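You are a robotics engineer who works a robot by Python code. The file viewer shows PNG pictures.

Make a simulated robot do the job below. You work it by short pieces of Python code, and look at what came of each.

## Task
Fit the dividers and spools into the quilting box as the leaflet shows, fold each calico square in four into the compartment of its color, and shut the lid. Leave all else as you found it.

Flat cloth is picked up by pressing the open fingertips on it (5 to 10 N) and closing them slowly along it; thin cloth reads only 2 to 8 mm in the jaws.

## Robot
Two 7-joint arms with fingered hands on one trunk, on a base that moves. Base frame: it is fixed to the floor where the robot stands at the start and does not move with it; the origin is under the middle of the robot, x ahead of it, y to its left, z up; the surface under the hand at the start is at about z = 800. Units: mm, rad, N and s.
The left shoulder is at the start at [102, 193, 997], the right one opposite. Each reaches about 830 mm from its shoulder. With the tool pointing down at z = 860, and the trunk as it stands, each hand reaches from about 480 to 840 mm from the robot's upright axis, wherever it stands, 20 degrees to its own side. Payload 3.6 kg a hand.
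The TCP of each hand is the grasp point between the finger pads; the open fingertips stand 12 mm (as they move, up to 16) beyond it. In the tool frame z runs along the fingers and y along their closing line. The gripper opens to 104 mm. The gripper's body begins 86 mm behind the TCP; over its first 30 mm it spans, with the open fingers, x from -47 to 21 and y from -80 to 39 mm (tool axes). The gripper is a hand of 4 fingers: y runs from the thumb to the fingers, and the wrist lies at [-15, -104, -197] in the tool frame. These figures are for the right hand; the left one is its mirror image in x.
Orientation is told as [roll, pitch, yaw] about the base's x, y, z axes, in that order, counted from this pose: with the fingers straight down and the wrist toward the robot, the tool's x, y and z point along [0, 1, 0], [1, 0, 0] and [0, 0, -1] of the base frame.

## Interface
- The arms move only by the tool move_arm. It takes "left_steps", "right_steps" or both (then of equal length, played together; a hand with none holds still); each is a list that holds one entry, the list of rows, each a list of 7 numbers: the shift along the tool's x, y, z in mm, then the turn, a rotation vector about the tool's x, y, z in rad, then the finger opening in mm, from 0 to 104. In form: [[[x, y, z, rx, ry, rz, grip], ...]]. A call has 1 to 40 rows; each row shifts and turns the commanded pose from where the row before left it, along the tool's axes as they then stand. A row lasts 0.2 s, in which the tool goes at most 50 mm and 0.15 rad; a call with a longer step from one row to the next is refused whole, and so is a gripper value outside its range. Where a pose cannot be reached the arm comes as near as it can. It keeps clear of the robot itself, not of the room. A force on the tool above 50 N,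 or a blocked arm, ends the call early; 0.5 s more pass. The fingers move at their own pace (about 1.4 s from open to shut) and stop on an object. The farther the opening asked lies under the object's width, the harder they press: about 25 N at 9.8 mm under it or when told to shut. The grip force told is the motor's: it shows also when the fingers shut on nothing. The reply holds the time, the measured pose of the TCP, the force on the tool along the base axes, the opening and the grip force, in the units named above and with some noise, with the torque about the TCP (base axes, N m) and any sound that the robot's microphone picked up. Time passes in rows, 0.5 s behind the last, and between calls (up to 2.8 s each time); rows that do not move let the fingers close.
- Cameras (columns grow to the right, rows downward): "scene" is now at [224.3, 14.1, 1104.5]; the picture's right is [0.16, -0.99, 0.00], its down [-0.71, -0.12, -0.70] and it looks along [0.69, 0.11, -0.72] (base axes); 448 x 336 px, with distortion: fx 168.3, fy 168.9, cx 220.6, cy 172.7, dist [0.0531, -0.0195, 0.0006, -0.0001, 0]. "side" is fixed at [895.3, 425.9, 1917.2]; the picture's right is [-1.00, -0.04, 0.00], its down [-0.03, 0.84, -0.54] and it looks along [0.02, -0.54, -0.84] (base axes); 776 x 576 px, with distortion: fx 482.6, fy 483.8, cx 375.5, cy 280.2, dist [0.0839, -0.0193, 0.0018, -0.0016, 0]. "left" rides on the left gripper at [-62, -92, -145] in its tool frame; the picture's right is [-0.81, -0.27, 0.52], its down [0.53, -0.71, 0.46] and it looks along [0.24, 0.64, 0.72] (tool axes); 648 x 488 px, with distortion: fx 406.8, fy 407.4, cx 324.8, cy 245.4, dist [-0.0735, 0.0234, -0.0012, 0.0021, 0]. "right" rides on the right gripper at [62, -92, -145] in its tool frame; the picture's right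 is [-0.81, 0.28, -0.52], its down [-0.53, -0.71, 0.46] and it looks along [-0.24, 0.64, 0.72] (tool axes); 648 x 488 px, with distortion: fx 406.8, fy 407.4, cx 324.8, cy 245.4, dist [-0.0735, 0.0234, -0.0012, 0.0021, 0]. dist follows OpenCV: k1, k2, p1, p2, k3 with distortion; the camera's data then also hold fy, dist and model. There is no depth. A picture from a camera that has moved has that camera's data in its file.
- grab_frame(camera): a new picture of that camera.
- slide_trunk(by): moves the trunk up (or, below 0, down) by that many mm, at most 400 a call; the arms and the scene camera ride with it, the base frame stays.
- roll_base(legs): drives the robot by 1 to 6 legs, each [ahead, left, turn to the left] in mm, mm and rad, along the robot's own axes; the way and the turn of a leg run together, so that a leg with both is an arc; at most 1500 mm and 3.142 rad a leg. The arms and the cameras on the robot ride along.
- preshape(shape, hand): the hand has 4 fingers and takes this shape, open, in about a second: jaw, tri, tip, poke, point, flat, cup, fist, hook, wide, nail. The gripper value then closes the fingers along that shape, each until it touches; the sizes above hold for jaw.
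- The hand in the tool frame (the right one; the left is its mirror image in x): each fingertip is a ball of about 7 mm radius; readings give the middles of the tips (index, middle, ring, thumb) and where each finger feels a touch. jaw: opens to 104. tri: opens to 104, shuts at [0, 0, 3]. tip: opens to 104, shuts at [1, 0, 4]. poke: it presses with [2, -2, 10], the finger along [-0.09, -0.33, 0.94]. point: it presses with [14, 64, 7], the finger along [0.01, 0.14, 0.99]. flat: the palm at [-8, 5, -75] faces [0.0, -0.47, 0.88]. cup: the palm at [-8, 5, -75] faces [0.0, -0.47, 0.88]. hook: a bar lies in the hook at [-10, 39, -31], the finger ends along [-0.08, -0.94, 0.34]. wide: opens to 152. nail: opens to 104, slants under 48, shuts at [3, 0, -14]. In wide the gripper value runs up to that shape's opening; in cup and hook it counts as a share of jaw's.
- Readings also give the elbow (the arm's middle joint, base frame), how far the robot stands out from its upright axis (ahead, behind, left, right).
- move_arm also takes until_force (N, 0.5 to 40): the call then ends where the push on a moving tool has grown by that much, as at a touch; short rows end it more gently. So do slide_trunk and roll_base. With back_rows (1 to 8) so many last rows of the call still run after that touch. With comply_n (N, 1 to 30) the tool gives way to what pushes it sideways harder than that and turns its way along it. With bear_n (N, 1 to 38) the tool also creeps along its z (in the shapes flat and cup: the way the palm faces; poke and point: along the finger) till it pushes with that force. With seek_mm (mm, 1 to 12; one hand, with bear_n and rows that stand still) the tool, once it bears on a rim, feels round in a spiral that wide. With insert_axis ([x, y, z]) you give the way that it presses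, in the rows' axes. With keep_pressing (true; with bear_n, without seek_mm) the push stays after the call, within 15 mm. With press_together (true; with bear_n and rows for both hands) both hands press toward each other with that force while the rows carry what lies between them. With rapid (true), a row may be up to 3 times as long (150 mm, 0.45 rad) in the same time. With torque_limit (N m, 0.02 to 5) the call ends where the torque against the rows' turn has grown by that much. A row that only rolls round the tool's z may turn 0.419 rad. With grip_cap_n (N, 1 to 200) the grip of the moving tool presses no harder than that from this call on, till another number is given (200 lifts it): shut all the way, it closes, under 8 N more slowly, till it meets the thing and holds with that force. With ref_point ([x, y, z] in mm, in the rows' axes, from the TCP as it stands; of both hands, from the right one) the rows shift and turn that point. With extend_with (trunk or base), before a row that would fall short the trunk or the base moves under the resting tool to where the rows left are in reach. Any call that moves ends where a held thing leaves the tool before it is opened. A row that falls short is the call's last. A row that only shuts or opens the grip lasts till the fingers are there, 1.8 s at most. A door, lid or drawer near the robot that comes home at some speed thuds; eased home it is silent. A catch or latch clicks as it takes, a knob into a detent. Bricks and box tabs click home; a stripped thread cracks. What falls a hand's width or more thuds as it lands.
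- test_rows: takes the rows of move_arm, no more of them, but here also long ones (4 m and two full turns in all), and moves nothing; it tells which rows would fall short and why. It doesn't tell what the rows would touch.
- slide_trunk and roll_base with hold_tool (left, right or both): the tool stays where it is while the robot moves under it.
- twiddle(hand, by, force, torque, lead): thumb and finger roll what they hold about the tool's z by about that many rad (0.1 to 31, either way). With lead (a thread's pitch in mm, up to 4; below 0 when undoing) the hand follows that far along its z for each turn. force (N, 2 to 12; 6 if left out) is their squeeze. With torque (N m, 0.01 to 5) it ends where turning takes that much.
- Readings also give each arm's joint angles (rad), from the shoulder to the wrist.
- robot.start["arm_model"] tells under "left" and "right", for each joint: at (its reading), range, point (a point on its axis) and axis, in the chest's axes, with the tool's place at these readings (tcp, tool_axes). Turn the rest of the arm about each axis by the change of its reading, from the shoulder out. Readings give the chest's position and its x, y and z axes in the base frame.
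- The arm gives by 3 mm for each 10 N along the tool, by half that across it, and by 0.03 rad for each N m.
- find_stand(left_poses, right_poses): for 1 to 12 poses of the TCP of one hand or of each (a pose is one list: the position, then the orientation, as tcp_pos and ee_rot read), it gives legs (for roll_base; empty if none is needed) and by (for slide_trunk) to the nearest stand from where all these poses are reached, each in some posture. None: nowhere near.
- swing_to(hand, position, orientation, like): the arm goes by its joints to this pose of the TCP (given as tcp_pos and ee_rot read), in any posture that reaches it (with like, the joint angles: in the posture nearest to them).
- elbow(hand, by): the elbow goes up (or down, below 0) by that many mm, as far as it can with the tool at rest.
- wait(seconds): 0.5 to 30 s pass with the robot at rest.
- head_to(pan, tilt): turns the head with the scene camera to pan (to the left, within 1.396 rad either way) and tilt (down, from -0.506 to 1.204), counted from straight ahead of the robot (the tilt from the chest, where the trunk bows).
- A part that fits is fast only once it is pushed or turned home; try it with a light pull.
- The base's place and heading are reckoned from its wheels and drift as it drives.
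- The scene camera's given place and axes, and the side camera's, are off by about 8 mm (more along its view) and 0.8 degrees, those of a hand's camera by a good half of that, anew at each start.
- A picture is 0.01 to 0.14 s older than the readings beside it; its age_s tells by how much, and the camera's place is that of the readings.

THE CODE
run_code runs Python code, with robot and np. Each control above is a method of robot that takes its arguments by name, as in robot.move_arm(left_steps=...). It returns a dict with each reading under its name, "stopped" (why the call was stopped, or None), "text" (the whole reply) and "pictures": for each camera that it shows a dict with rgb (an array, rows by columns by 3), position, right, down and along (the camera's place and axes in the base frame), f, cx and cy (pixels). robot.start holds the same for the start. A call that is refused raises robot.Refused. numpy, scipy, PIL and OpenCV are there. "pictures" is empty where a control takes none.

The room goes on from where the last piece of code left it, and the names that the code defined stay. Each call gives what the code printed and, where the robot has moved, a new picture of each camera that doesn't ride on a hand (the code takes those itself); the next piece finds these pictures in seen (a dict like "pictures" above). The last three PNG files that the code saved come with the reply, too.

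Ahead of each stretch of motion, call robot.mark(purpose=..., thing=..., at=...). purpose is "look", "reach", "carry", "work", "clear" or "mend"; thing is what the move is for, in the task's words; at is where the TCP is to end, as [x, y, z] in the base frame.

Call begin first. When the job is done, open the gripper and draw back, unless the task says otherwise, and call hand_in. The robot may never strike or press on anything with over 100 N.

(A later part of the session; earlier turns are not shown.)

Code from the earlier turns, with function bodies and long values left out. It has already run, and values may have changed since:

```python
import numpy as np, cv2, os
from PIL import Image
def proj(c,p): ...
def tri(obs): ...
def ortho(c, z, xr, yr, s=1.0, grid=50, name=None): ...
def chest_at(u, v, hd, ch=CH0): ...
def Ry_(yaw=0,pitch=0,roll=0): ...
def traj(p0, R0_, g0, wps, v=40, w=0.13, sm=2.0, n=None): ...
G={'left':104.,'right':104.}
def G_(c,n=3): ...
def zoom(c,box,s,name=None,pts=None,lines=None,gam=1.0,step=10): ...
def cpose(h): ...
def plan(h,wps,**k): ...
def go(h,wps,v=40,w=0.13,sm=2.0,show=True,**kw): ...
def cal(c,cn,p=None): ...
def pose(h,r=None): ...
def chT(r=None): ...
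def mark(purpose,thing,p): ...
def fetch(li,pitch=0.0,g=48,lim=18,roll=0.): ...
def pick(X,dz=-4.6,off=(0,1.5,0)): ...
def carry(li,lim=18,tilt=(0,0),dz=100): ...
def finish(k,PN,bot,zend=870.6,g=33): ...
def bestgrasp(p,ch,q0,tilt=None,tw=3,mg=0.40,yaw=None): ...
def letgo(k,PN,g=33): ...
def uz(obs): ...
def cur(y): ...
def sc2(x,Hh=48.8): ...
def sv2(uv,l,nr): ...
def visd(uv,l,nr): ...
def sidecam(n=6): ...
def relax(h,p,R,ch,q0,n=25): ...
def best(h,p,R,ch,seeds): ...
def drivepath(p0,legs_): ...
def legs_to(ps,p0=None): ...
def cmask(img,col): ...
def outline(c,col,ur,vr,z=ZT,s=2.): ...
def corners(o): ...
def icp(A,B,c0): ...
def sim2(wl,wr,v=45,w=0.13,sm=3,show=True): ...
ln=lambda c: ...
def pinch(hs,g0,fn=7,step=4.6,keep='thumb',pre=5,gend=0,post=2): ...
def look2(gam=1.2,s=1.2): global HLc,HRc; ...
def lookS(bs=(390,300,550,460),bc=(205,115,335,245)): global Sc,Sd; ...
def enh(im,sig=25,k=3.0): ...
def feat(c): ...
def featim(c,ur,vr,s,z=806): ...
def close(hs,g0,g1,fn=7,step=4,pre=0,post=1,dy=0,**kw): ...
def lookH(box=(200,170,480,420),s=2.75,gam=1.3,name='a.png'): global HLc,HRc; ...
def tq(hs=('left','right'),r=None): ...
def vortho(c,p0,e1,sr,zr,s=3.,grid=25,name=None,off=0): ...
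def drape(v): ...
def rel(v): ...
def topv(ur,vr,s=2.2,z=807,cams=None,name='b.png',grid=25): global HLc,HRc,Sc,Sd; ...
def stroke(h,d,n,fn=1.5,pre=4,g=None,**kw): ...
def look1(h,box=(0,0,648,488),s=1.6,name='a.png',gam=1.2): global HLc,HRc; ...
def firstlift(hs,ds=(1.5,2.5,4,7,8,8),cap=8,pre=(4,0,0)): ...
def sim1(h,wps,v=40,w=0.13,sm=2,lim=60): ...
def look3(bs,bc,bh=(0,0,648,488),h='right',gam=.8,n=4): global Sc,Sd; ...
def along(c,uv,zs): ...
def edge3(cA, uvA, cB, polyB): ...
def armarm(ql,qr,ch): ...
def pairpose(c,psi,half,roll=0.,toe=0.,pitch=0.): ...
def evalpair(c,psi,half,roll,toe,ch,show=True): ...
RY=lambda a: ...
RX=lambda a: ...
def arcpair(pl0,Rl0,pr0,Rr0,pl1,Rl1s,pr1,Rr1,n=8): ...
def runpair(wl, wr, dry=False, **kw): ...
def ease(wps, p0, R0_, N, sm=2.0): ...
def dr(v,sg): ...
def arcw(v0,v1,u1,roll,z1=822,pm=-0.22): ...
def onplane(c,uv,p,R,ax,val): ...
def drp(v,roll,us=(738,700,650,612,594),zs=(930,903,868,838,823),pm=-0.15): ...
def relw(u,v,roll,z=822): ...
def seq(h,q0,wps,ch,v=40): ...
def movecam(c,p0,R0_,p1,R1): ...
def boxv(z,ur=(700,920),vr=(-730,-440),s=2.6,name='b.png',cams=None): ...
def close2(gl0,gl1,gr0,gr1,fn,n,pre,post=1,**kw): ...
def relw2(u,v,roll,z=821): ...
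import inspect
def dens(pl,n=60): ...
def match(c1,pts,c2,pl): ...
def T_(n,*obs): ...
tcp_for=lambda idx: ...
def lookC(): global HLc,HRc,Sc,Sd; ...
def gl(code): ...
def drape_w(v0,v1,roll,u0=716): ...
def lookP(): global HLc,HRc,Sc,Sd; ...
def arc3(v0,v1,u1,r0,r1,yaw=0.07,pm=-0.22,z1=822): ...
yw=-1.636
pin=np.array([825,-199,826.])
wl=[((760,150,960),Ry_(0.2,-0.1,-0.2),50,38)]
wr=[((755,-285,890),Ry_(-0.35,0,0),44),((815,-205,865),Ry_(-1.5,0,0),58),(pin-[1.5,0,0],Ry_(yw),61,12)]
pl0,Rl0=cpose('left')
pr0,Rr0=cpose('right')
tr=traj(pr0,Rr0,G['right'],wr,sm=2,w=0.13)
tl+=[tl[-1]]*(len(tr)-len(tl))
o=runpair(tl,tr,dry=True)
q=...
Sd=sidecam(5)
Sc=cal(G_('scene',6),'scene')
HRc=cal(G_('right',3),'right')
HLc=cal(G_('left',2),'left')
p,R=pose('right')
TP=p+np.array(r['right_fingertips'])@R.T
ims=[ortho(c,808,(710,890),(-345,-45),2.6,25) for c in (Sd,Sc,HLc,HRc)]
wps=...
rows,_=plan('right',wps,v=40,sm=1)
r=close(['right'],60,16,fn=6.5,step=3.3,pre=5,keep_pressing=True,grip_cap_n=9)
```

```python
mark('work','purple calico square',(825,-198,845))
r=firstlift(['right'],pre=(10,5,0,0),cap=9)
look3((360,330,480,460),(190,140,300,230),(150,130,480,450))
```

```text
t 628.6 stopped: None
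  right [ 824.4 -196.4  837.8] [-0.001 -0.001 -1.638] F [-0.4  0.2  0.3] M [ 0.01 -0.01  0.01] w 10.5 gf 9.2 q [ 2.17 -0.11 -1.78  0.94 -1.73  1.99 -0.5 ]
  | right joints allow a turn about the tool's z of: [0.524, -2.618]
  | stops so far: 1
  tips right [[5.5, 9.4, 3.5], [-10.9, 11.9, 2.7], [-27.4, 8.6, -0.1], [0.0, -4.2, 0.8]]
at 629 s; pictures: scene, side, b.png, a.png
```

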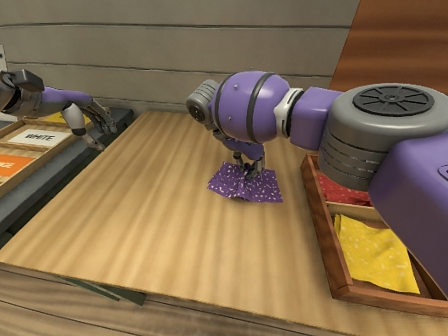

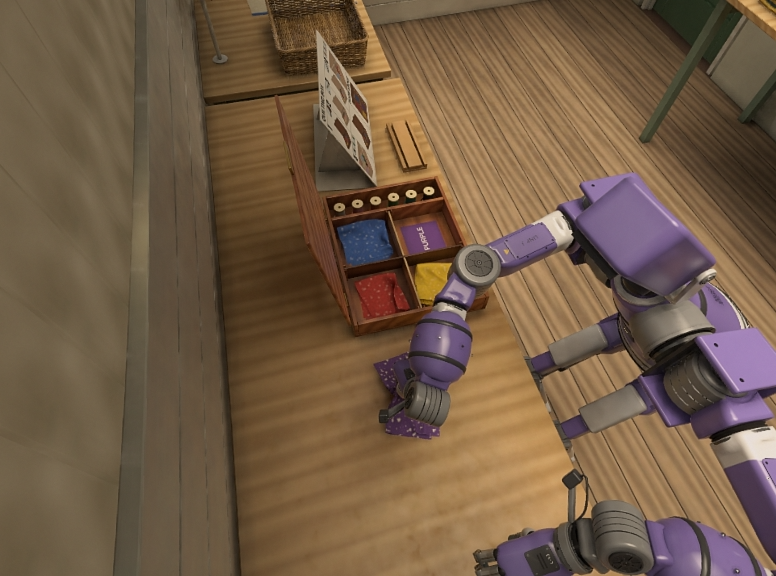

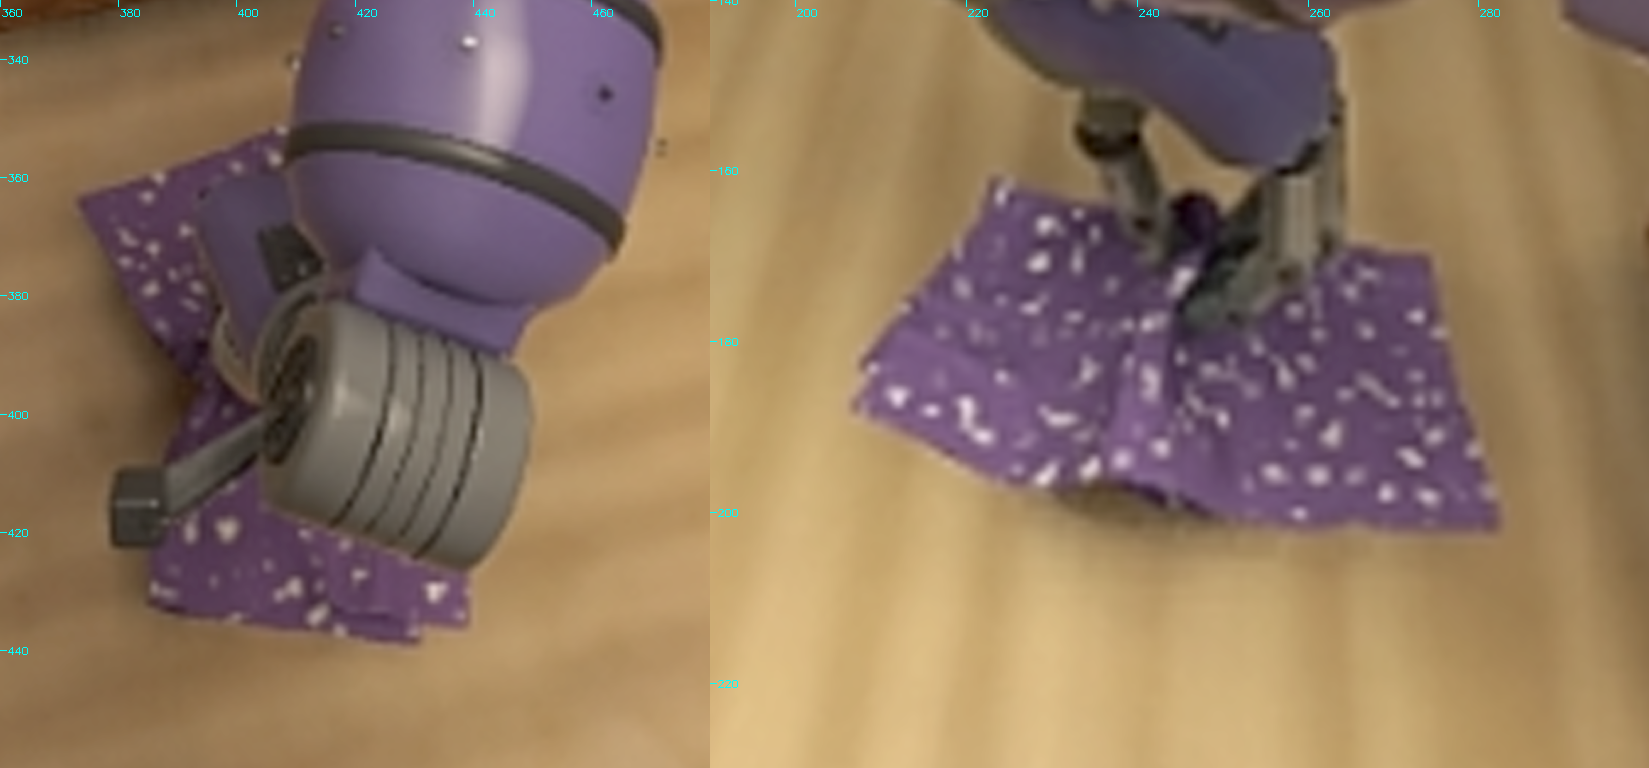

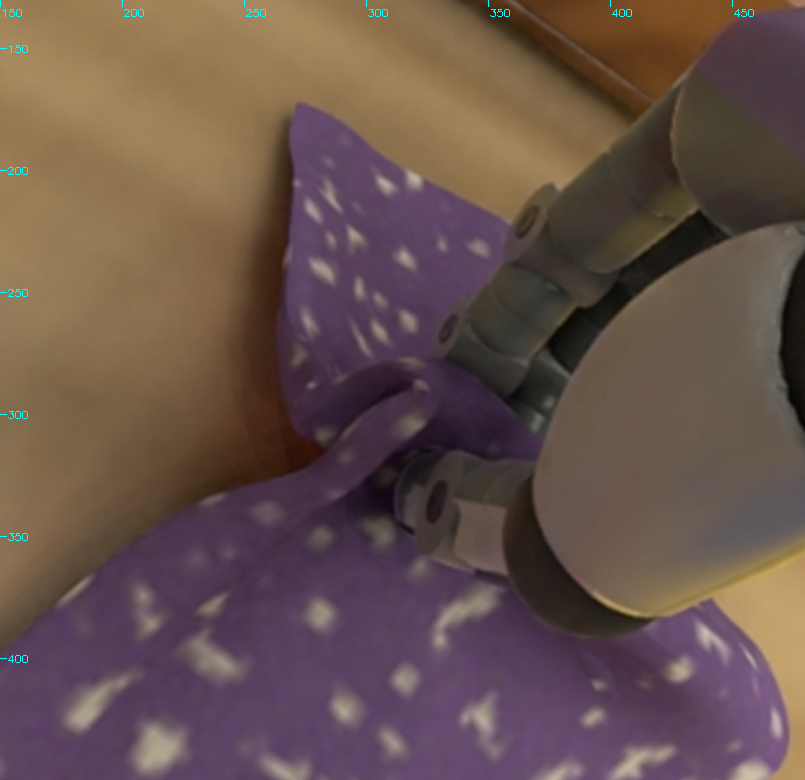

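```python
wps=[((822,-198,890),None,0,18),((812,-208,955),Ry_(-1.6),0,24),((765,-270,1000),Ry_(-1.52,-0.05),0,24)]
Q=sim1('right',wps)
mark('carry','purple calico square',(765,-270,1000))
r=go('right',wps,sm=2.5)
print(r['right_fingertips'])
look3((360,280,500,430),(200,90,330,230),(100,130,480,488))
```

```text
right 12 rows {'self': (31, 6, 18), 'marg': 0.07} err 0.1 [ 2.85  0.09 -2.15  1.51 -1.15  1.83 -0.53] arm-arm 163 | every row is in reach
t 631.5 stopped: None
  right [ 765.1 -271.1 1000.7] [ 0.004 -0.048 -1.514] F [0.  0.1 0.2] M [-0.    0.02 -0.03] w 10.5 gf 8.9 q [ 2.7   0.17 -1.94  1.51 -1.31  2.   -0.47]
  | right joints allow a turn about the tool's z of: [2.793, -2.443]
  | stops so far: 1
[[5.5, 9.4, 3.5], [-10.9, 11.9, 2.7], [-27.4, 8.6, -0.1], [0.0, -4.2, 0.8]]
at 632 s; pictures: scene, side, b.png, a.png
```

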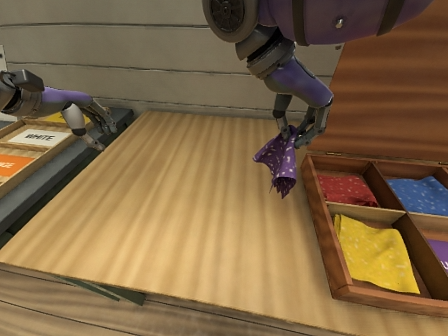

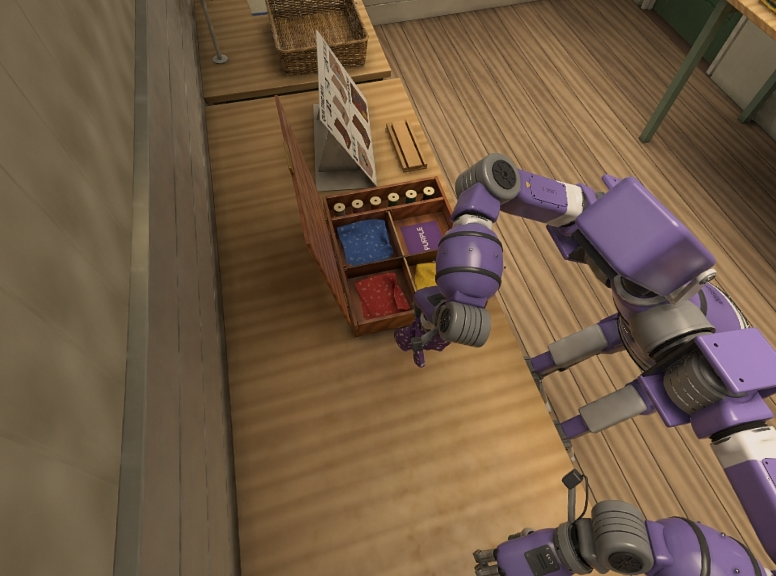

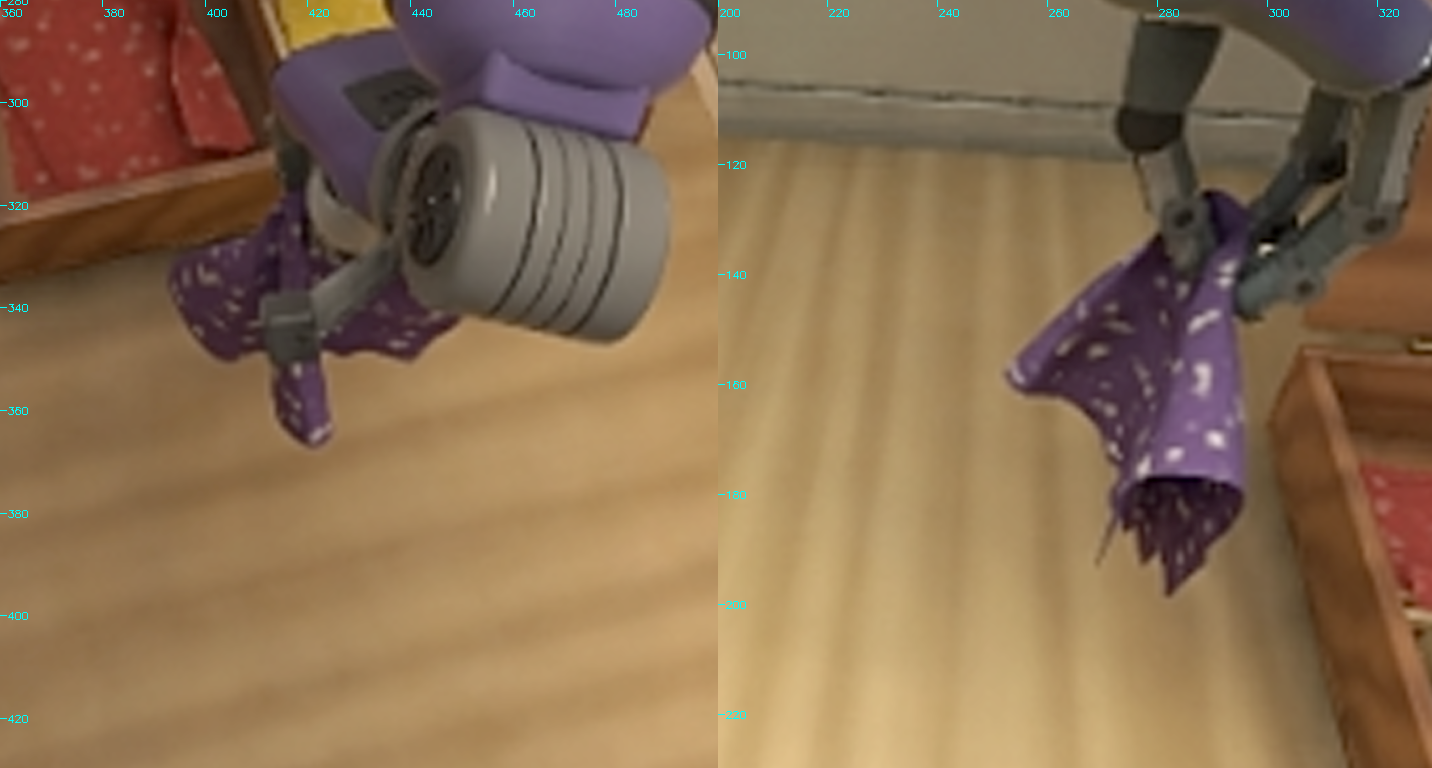

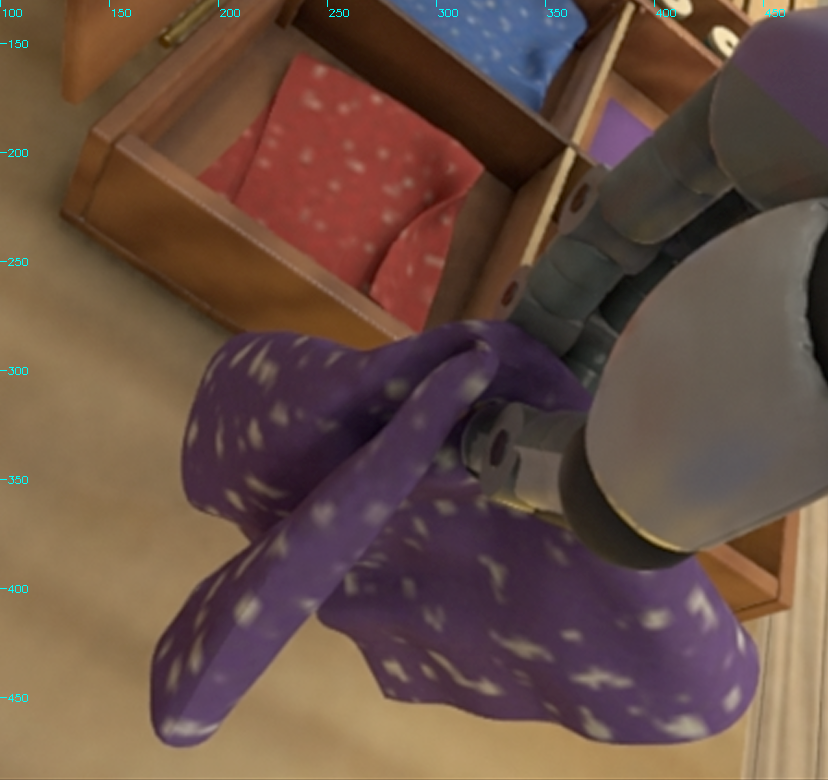

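```python
Sd=sidecam(10);Sc=cal(G_('scene',10),'scene');HRc=cal(G_('right',4),'right');HLc=cal(G_('left',3),'left')
g=pose('right')[0];p,R=pose('right')
def T_(n,*obs):
    P,res=tri(list(obs));print(n,P.round(0),res,'rel',(P-g).round(0),'d',round(np.linalg.norm(P-g)),'Sc',proj(Sc,P).round(0),'Sd',proj(Sd,P).round(0),'R',proj(HRc,P).round(0));return P
T_('left lobe tip',(HRc,(183,466)),(Sc,(254,159.5)),(Sd,(421,365)))
T_('left lobe tip',(HRc,(183,466)),(Sc,(254,159.5)))
T_('near lobe',(HRc,(436,450)),(Sc,(290.5,170)))
T_('near lobe2',(HRc,(414,463)),(Sc,(283,173)))
T_('corner',(HRc,(277,450)),(Sd,(440,350)))
T_('far lobe',(HRc,(184,345)),(Sd,(395,342)))
a=zoom(HRc,(150,260,470,488),3.2,step=20,gam=.55);Image.fromarray(a).save('a.png')
b=zoom(Sd,(385,310,460,375),12,gam=.5);c=zoom(Sc,(245,120,310,205),9.2,gam=.55);n=min(len(b),len(c));Image.fromarray(np.concatenate([b[:n],c[:n]],1)).save('b.png')
zoom(HLc,(0,0,648,488),1.5,'c.png',step=50,gam=.7);print(proj(HLc,g))
```

```text
left lobe tip [ 781. -212.  922.] [2.8 0.6 2.4] rel [ 16.  59. -79.] d 100 Sc [[254. 159.]] Sd [[421. 366.]] R [[187. 461.]]
left lobe tip [ 781. -211.  920.] [1.5 1.5] rel [ 16.  60. -80.] d 101 Sc [[253. 160.]] Sd [[421. 367.]] R [[185. 463.]]
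near lobe [ 684. -262.  984.] [7.3 7.3] rel [-81.   9. -17.] d 83 Sc [[286. 171.]] Sd [[460. 324.]] R [[441. 436.]]
near lobe2 [ 688. -254.  972.] [5.9 5.9] rel [-78.  17. -28.] d 84 Sc [[280. 174.]] Sd [[459. 330.]] R [[418. 451.]]
corner [ 722. -252.  884.] [3.2 3.2] rel [ -43.   19. -117.] d 126 Sc [[268. 190.]] Sd [[440. 351.]] R [[281. 447.]]
far lobe [ 814. -282.  897.] [11.1 11.1] rel [  49.  -11. -103.] d 115 Sc [[280. 161.]] Sd [[398. 346.]] R [[187. 327.]]
[[ 434091.005 -144824.697]]
at 632 s; pictures: a.png, b.png, c.png
```

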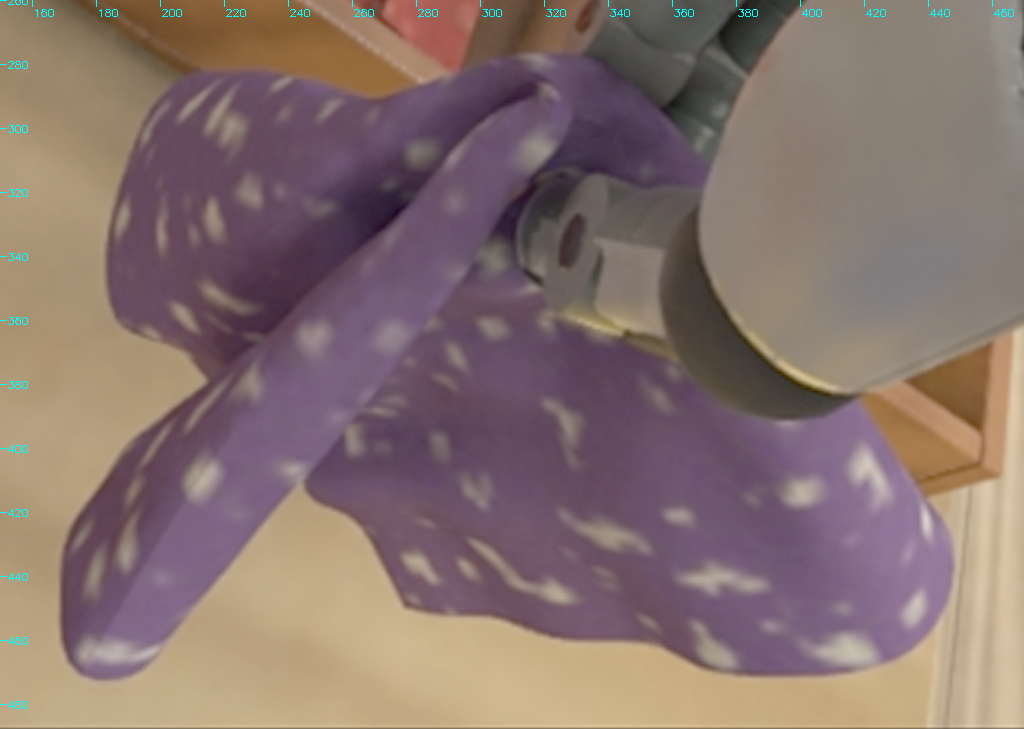

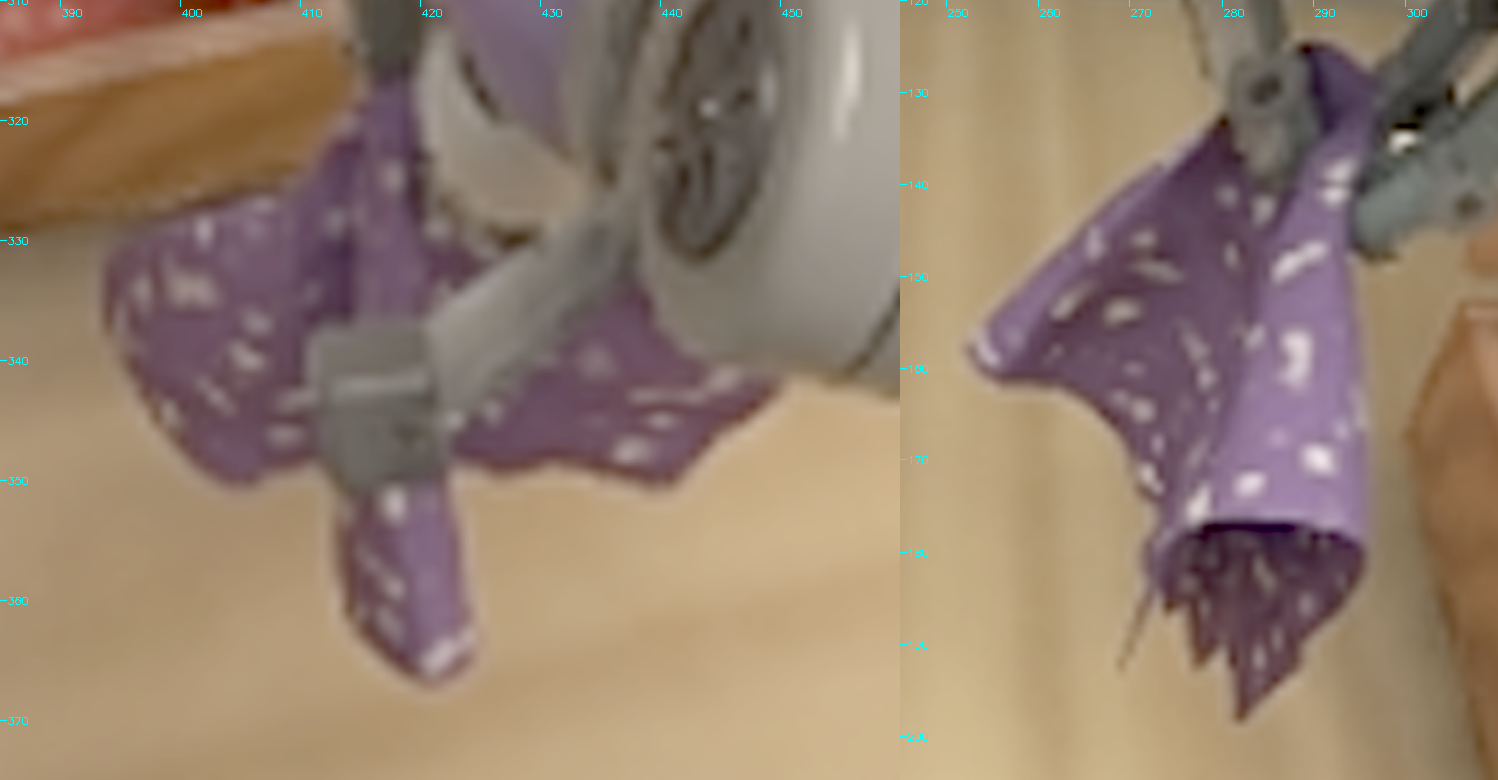

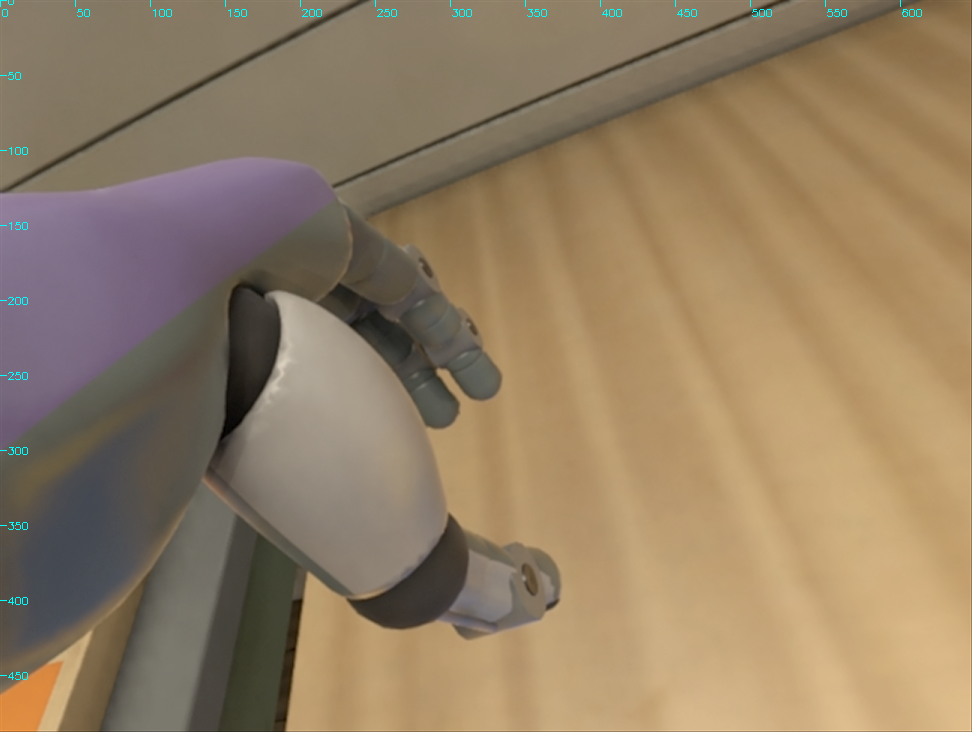

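```python
def pth(u0,u1,yw0,yw1,pi0,ro0):
    return [((700,-370,1008),Ry_(-1.55,pi0*.7,ro0*.6),0,26),((u0+4,-470,1000),Ry_(yw0,pi0,ro0),0,26),((u0,-545,972),Ry_(yw0,pi0,ro0),0,20),((u0+(u1-u0)*.35,-585,937),Ry_(yw0,pi0*.6,ro0*.6),0,14),((u0+(u1-u0)*.65,-616,897),Ry_((yw0+yw1)/2,pi0*.3,ro0*.3),0,12)]
for args in [(645,678,-1.62,-1.5,-0.05,0),(645,678,-1.62,-1.5,-0.2,0),(645,678,-1.62,-1.5,0.1,0),(645,678,-1.62,-1.5,-0.05,0.15),(645,678,-1.62,-1.5,-0.05,-0.15)]:
    w_=pth(*args)+[((672,-645,872),Ry_(args[3]),0,12),((678,-659,849),None,0,10)]
    print(args);Q=sim1('right',w_,lim=30)
```

```text
(645, 678, -1.62, -1.5, -0.05, 0)
right 30 rows {'box': (8, 29, 1), 'marg': 0.0} err 18.0 [ 2.58  1.45 -2.14  2.07 -2.15  1.75 -1.03] arm-arm 205 | right hand would fall short: row 10, 11, 13 (row 10: joint 1, 6 at its end (1 is at the shoulder); short by 7.0 mm and 0.0 rad; another posture of the arm reaches the last pose; with extend_with the robot looks for a place from which the rows are in reach)
(645, 678, -1.62, -1.5, -0.2, 0)
right 30 rows {'box': (8, 29, 1), 'marg': 0.0} err 23.9 [ 2.58  1.45 -2.14  2.07 -2.15  1.75 -1.03] arm-arm 204 | right hand would fall short: row 10, 11 (row 10: joint 1, 6 at its end (1 is at the shoulder); short by 25.0 mm and 0.017 rad; another posture of the arm reaches the last pose; with extend_with the robot looks for a place from which the rows are in reach)
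(645, 678, -1.62, -1.5, 0.1, 0)
right 30 rows {'box': (8, 29, 1), 'marg': 0.0} err 10.9 [ 2.58  1.45 -2.14  2.07 -2.15  1.75 -1.03] arm-arm 206 | right hand would fall short: row 12, 13 (row 12: joint 1, 6 at its end (1 is at the shoulder); short by 10.0 mm and 0.0 rad; another posture of the arm reaches the last pose; with extend_with the robot looks for a place from which the rows are in reach)
(645, 678, -1.62, -1.5, -0.05, 0.15)
right 30 rows {'box': (8, 29, 1), 'marg': 0.01} err 18.6 [ 2.58  1.45 -2.14  2.07 -2.15  1.75 -1.03] arm-arm 205 | right hand would fall short: row 11, 13 (row 11: joint 1, 6 at its end (1 is at the shoulder); short by 22.0 mm and 0.0 rad; another posture of the arm reaches the last pose; with extend_with the robot looks for a place from which the rows are in reach)
(645, 678, -1.62, -1.5, -0.05, -0.15)
right 30 rows {'box': (8, 29, 1), 'marg': 0.0} err 19.6 [ 2.58  1.45 -2.14  2.07 -2.15  1.75 -1.03] arm-arm 205 | right hand would fall short: row 10, 11, 13 (row 10: joint 1, 6 at its end (1 is at the shoulder); short by 11.0 mm and 0.0 rad; another posture of the arm reaches the last pose; with extend_with the robot looks for a place from which the rows are in reach)
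at 632 s; pictures: scene, side
```

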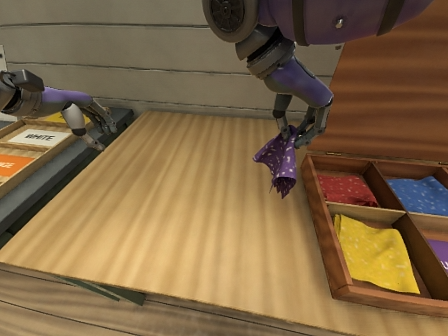

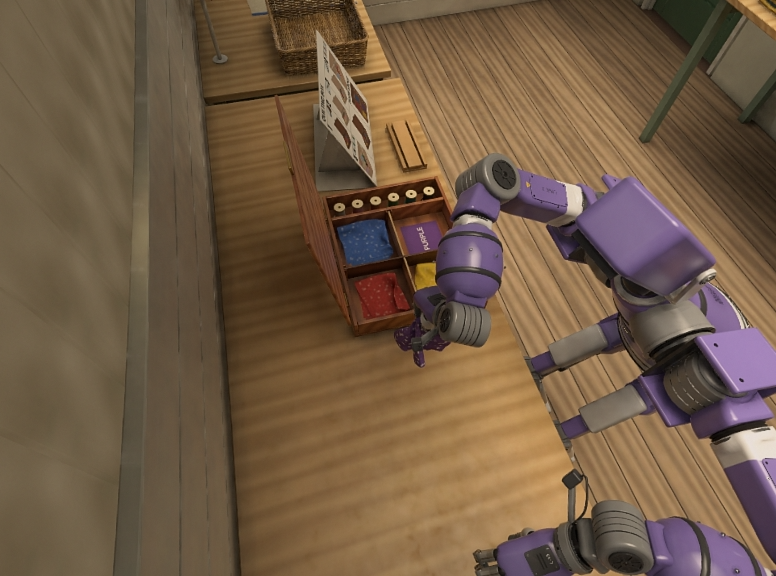

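```python
def pth(u0,u1,yw0,yw1,pi0,ro0,uh):
    return [((uh+25,-380,1003),Ry_(-1.55,pi0*.5,ro0*.6),0,26),((uh,-480,990),Ry_(yw0,pi0,ro0),0,26),((u0,-548,966),Ry_(yw0,pi0,ro0),0,20),((u0+(u1-u0)*.2,-585,933),Ry_(yw0,pi0*.6,ro0*.6),0,14),((u0+(u1-u0)*.6,-616,896),Ry_((yw0+yw1)/2,pi0*.3,ro0*.3),0,12)]
for args in [(655,678,-1.62,-1.5,0,0,695),(655,678,-1.7,-1.5,0,0,695),(655,678,-1.7,-1.5,0.15,0,690),(665,678,-1.75,-1.5,0.1,0,695),(655,678,-1.7,-1.5,0.1,-0.15,690),(655,678,-1.7,-1.5,0.1,0.15,690)]:
    w_=pth(*args)+[((672,-645,872),Ry_(args[3]),0,12),((678,-659,849),None,0,10)]
    print(args);Q=sim1('right',w_,lim=30)
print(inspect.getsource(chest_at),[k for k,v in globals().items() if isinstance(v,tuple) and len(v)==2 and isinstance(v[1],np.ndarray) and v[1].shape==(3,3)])
```

```text
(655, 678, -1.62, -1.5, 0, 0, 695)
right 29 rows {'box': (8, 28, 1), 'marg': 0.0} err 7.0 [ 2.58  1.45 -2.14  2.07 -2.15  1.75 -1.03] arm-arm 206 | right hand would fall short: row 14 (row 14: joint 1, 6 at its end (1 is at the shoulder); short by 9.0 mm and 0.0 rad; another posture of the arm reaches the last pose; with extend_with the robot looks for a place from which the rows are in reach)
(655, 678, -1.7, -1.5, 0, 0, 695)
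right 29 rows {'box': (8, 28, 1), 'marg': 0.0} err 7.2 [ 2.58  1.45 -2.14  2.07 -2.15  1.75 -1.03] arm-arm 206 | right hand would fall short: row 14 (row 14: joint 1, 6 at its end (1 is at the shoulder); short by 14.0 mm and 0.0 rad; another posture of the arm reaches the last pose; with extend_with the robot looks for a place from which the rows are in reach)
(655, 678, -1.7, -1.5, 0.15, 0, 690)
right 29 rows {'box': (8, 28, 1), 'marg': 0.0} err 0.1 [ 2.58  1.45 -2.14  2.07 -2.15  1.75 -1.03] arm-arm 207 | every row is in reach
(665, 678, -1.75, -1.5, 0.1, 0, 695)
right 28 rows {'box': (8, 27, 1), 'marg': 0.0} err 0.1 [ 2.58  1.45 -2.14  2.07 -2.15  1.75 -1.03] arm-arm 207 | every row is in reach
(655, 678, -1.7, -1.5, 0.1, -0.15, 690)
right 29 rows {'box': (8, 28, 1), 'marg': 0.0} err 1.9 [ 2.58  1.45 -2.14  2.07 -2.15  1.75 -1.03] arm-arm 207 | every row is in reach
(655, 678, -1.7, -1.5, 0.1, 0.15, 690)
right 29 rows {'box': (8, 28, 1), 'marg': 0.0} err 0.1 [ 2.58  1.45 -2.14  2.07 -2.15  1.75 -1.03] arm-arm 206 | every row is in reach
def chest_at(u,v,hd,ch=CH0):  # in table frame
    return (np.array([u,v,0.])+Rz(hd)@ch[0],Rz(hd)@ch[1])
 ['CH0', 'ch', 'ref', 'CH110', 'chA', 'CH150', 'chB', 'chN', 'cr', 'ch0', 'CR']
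at 632 s; pictures: scene, side
```

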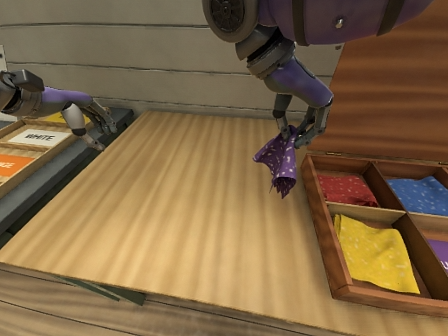

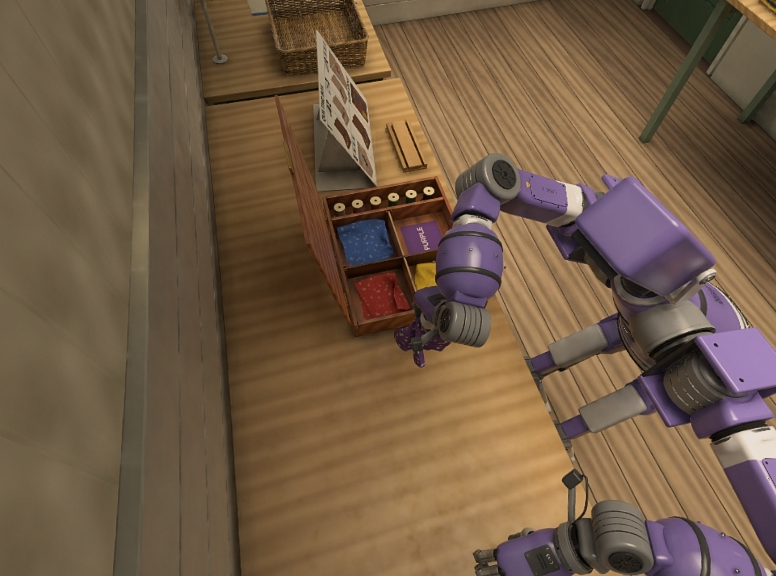

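```python
w_=pth(657,678,-1.7,-1.5,0.16,0.08,692)[:4]
Q=sim1('right',w_,lim=30)
mark('carry','purple calico square',(678,-659,849))
r=go('right',w_,sm=2.5)
def lookB():
    look3((385,195,485,315),(300,140,448,290),(100,130,520,488),gam=.7)
lookB()
```

```text
right 19 rows {'marg': 0.0} err 0.1 [ 2.78  1.35 -2.06  2.18 -1.77  2.01 -0.7 ] arm-arm 206 | every row is in reach
t 635.7 stopped: None
  right [ 663.  -587.5  931.9] [ 0.051  0.102 -1.7  ] F [ 0.7 -0.5 -0.3] M [-0.01  0.01 -0.01] w 10.5 gf 9.0 q [ 2.78  1.35 -2.07  2.18 -1.78  2.   -0.7 ]
  | right joints allow a turn about the tool's z of: [4.189, -1.745]
  | stops so far: 1
at 636 s; pictures: scene, side, b.png, a.png
```

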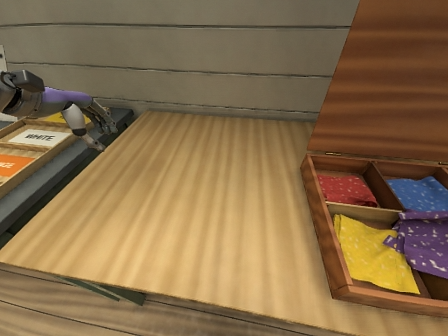

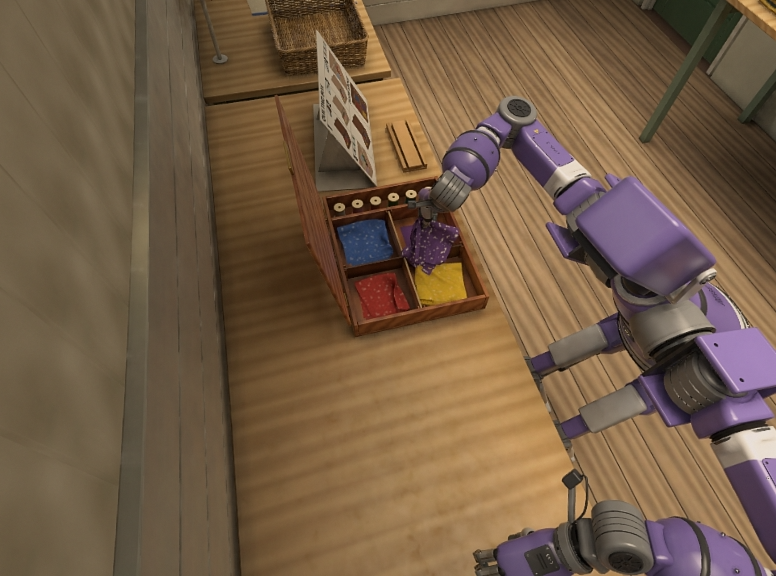

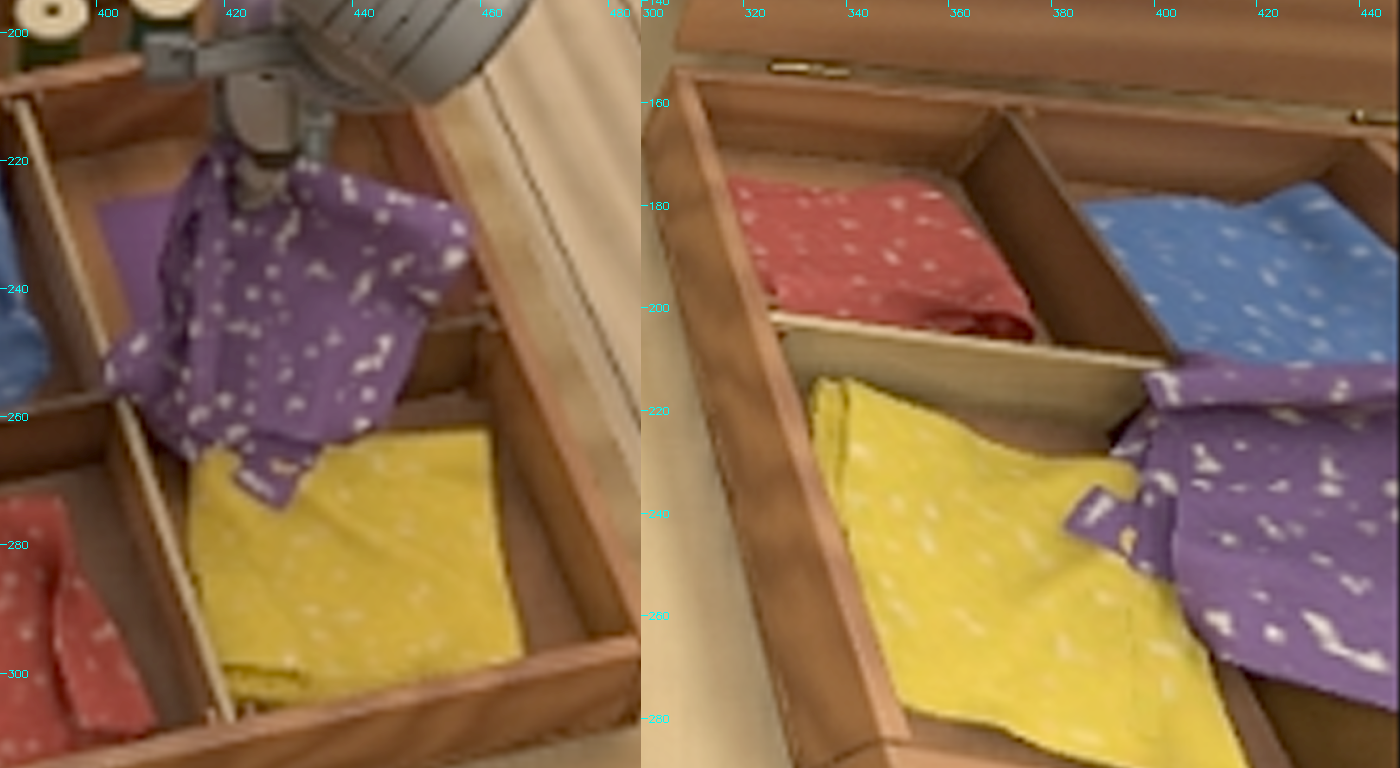

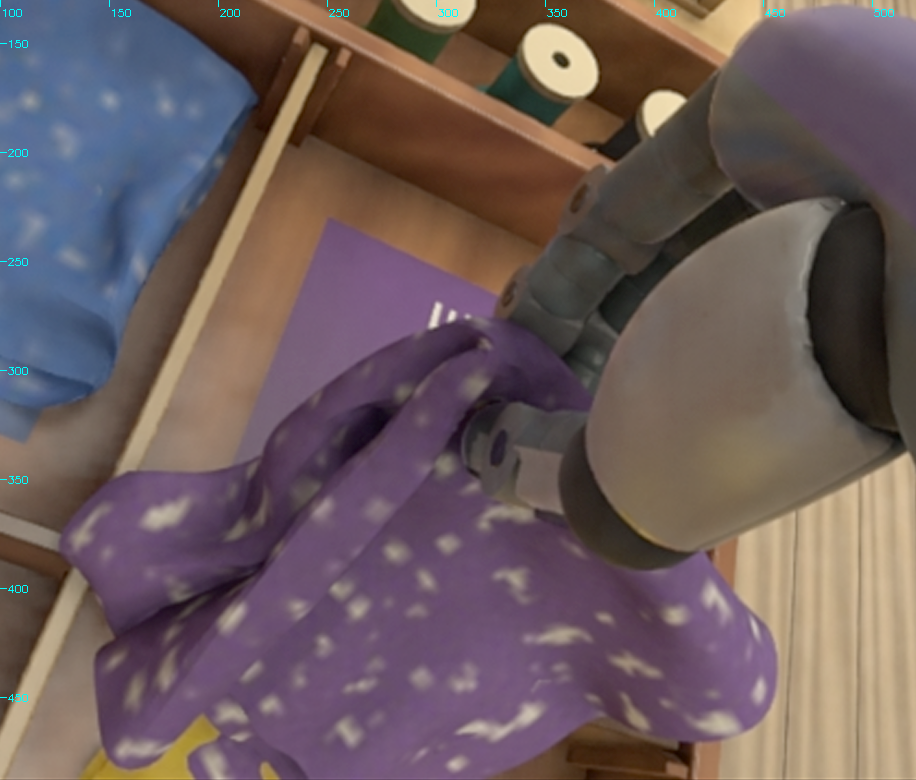

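```python
w_=[((668,-618,894),Ry_(-1.52,0.08,0.03),0,10)]
r=go('right',w_,sm=1.5,w=0.06)
lookB()
boxv(858,(540,760),(-740,-470),3,'c.png')
```

```text
t 638.0 stopped: None
  right [ 668.6 -620.5  894.3] [ 0.036  0.084 -1.521] F [ 0.1 -0.2  0.3] M [ 0.04 -0.    0.03] w 10.5 gf 9.1 q [ 2.63  1.46 -2.02  2.17 -2.    1.87 -0.99]
  | right joints allow a turn about the tool's z of: [4.363, -1.571]
  | stops so far: 1
at 638 s; pictures: scene, side, b.png, a.png, c.png
```

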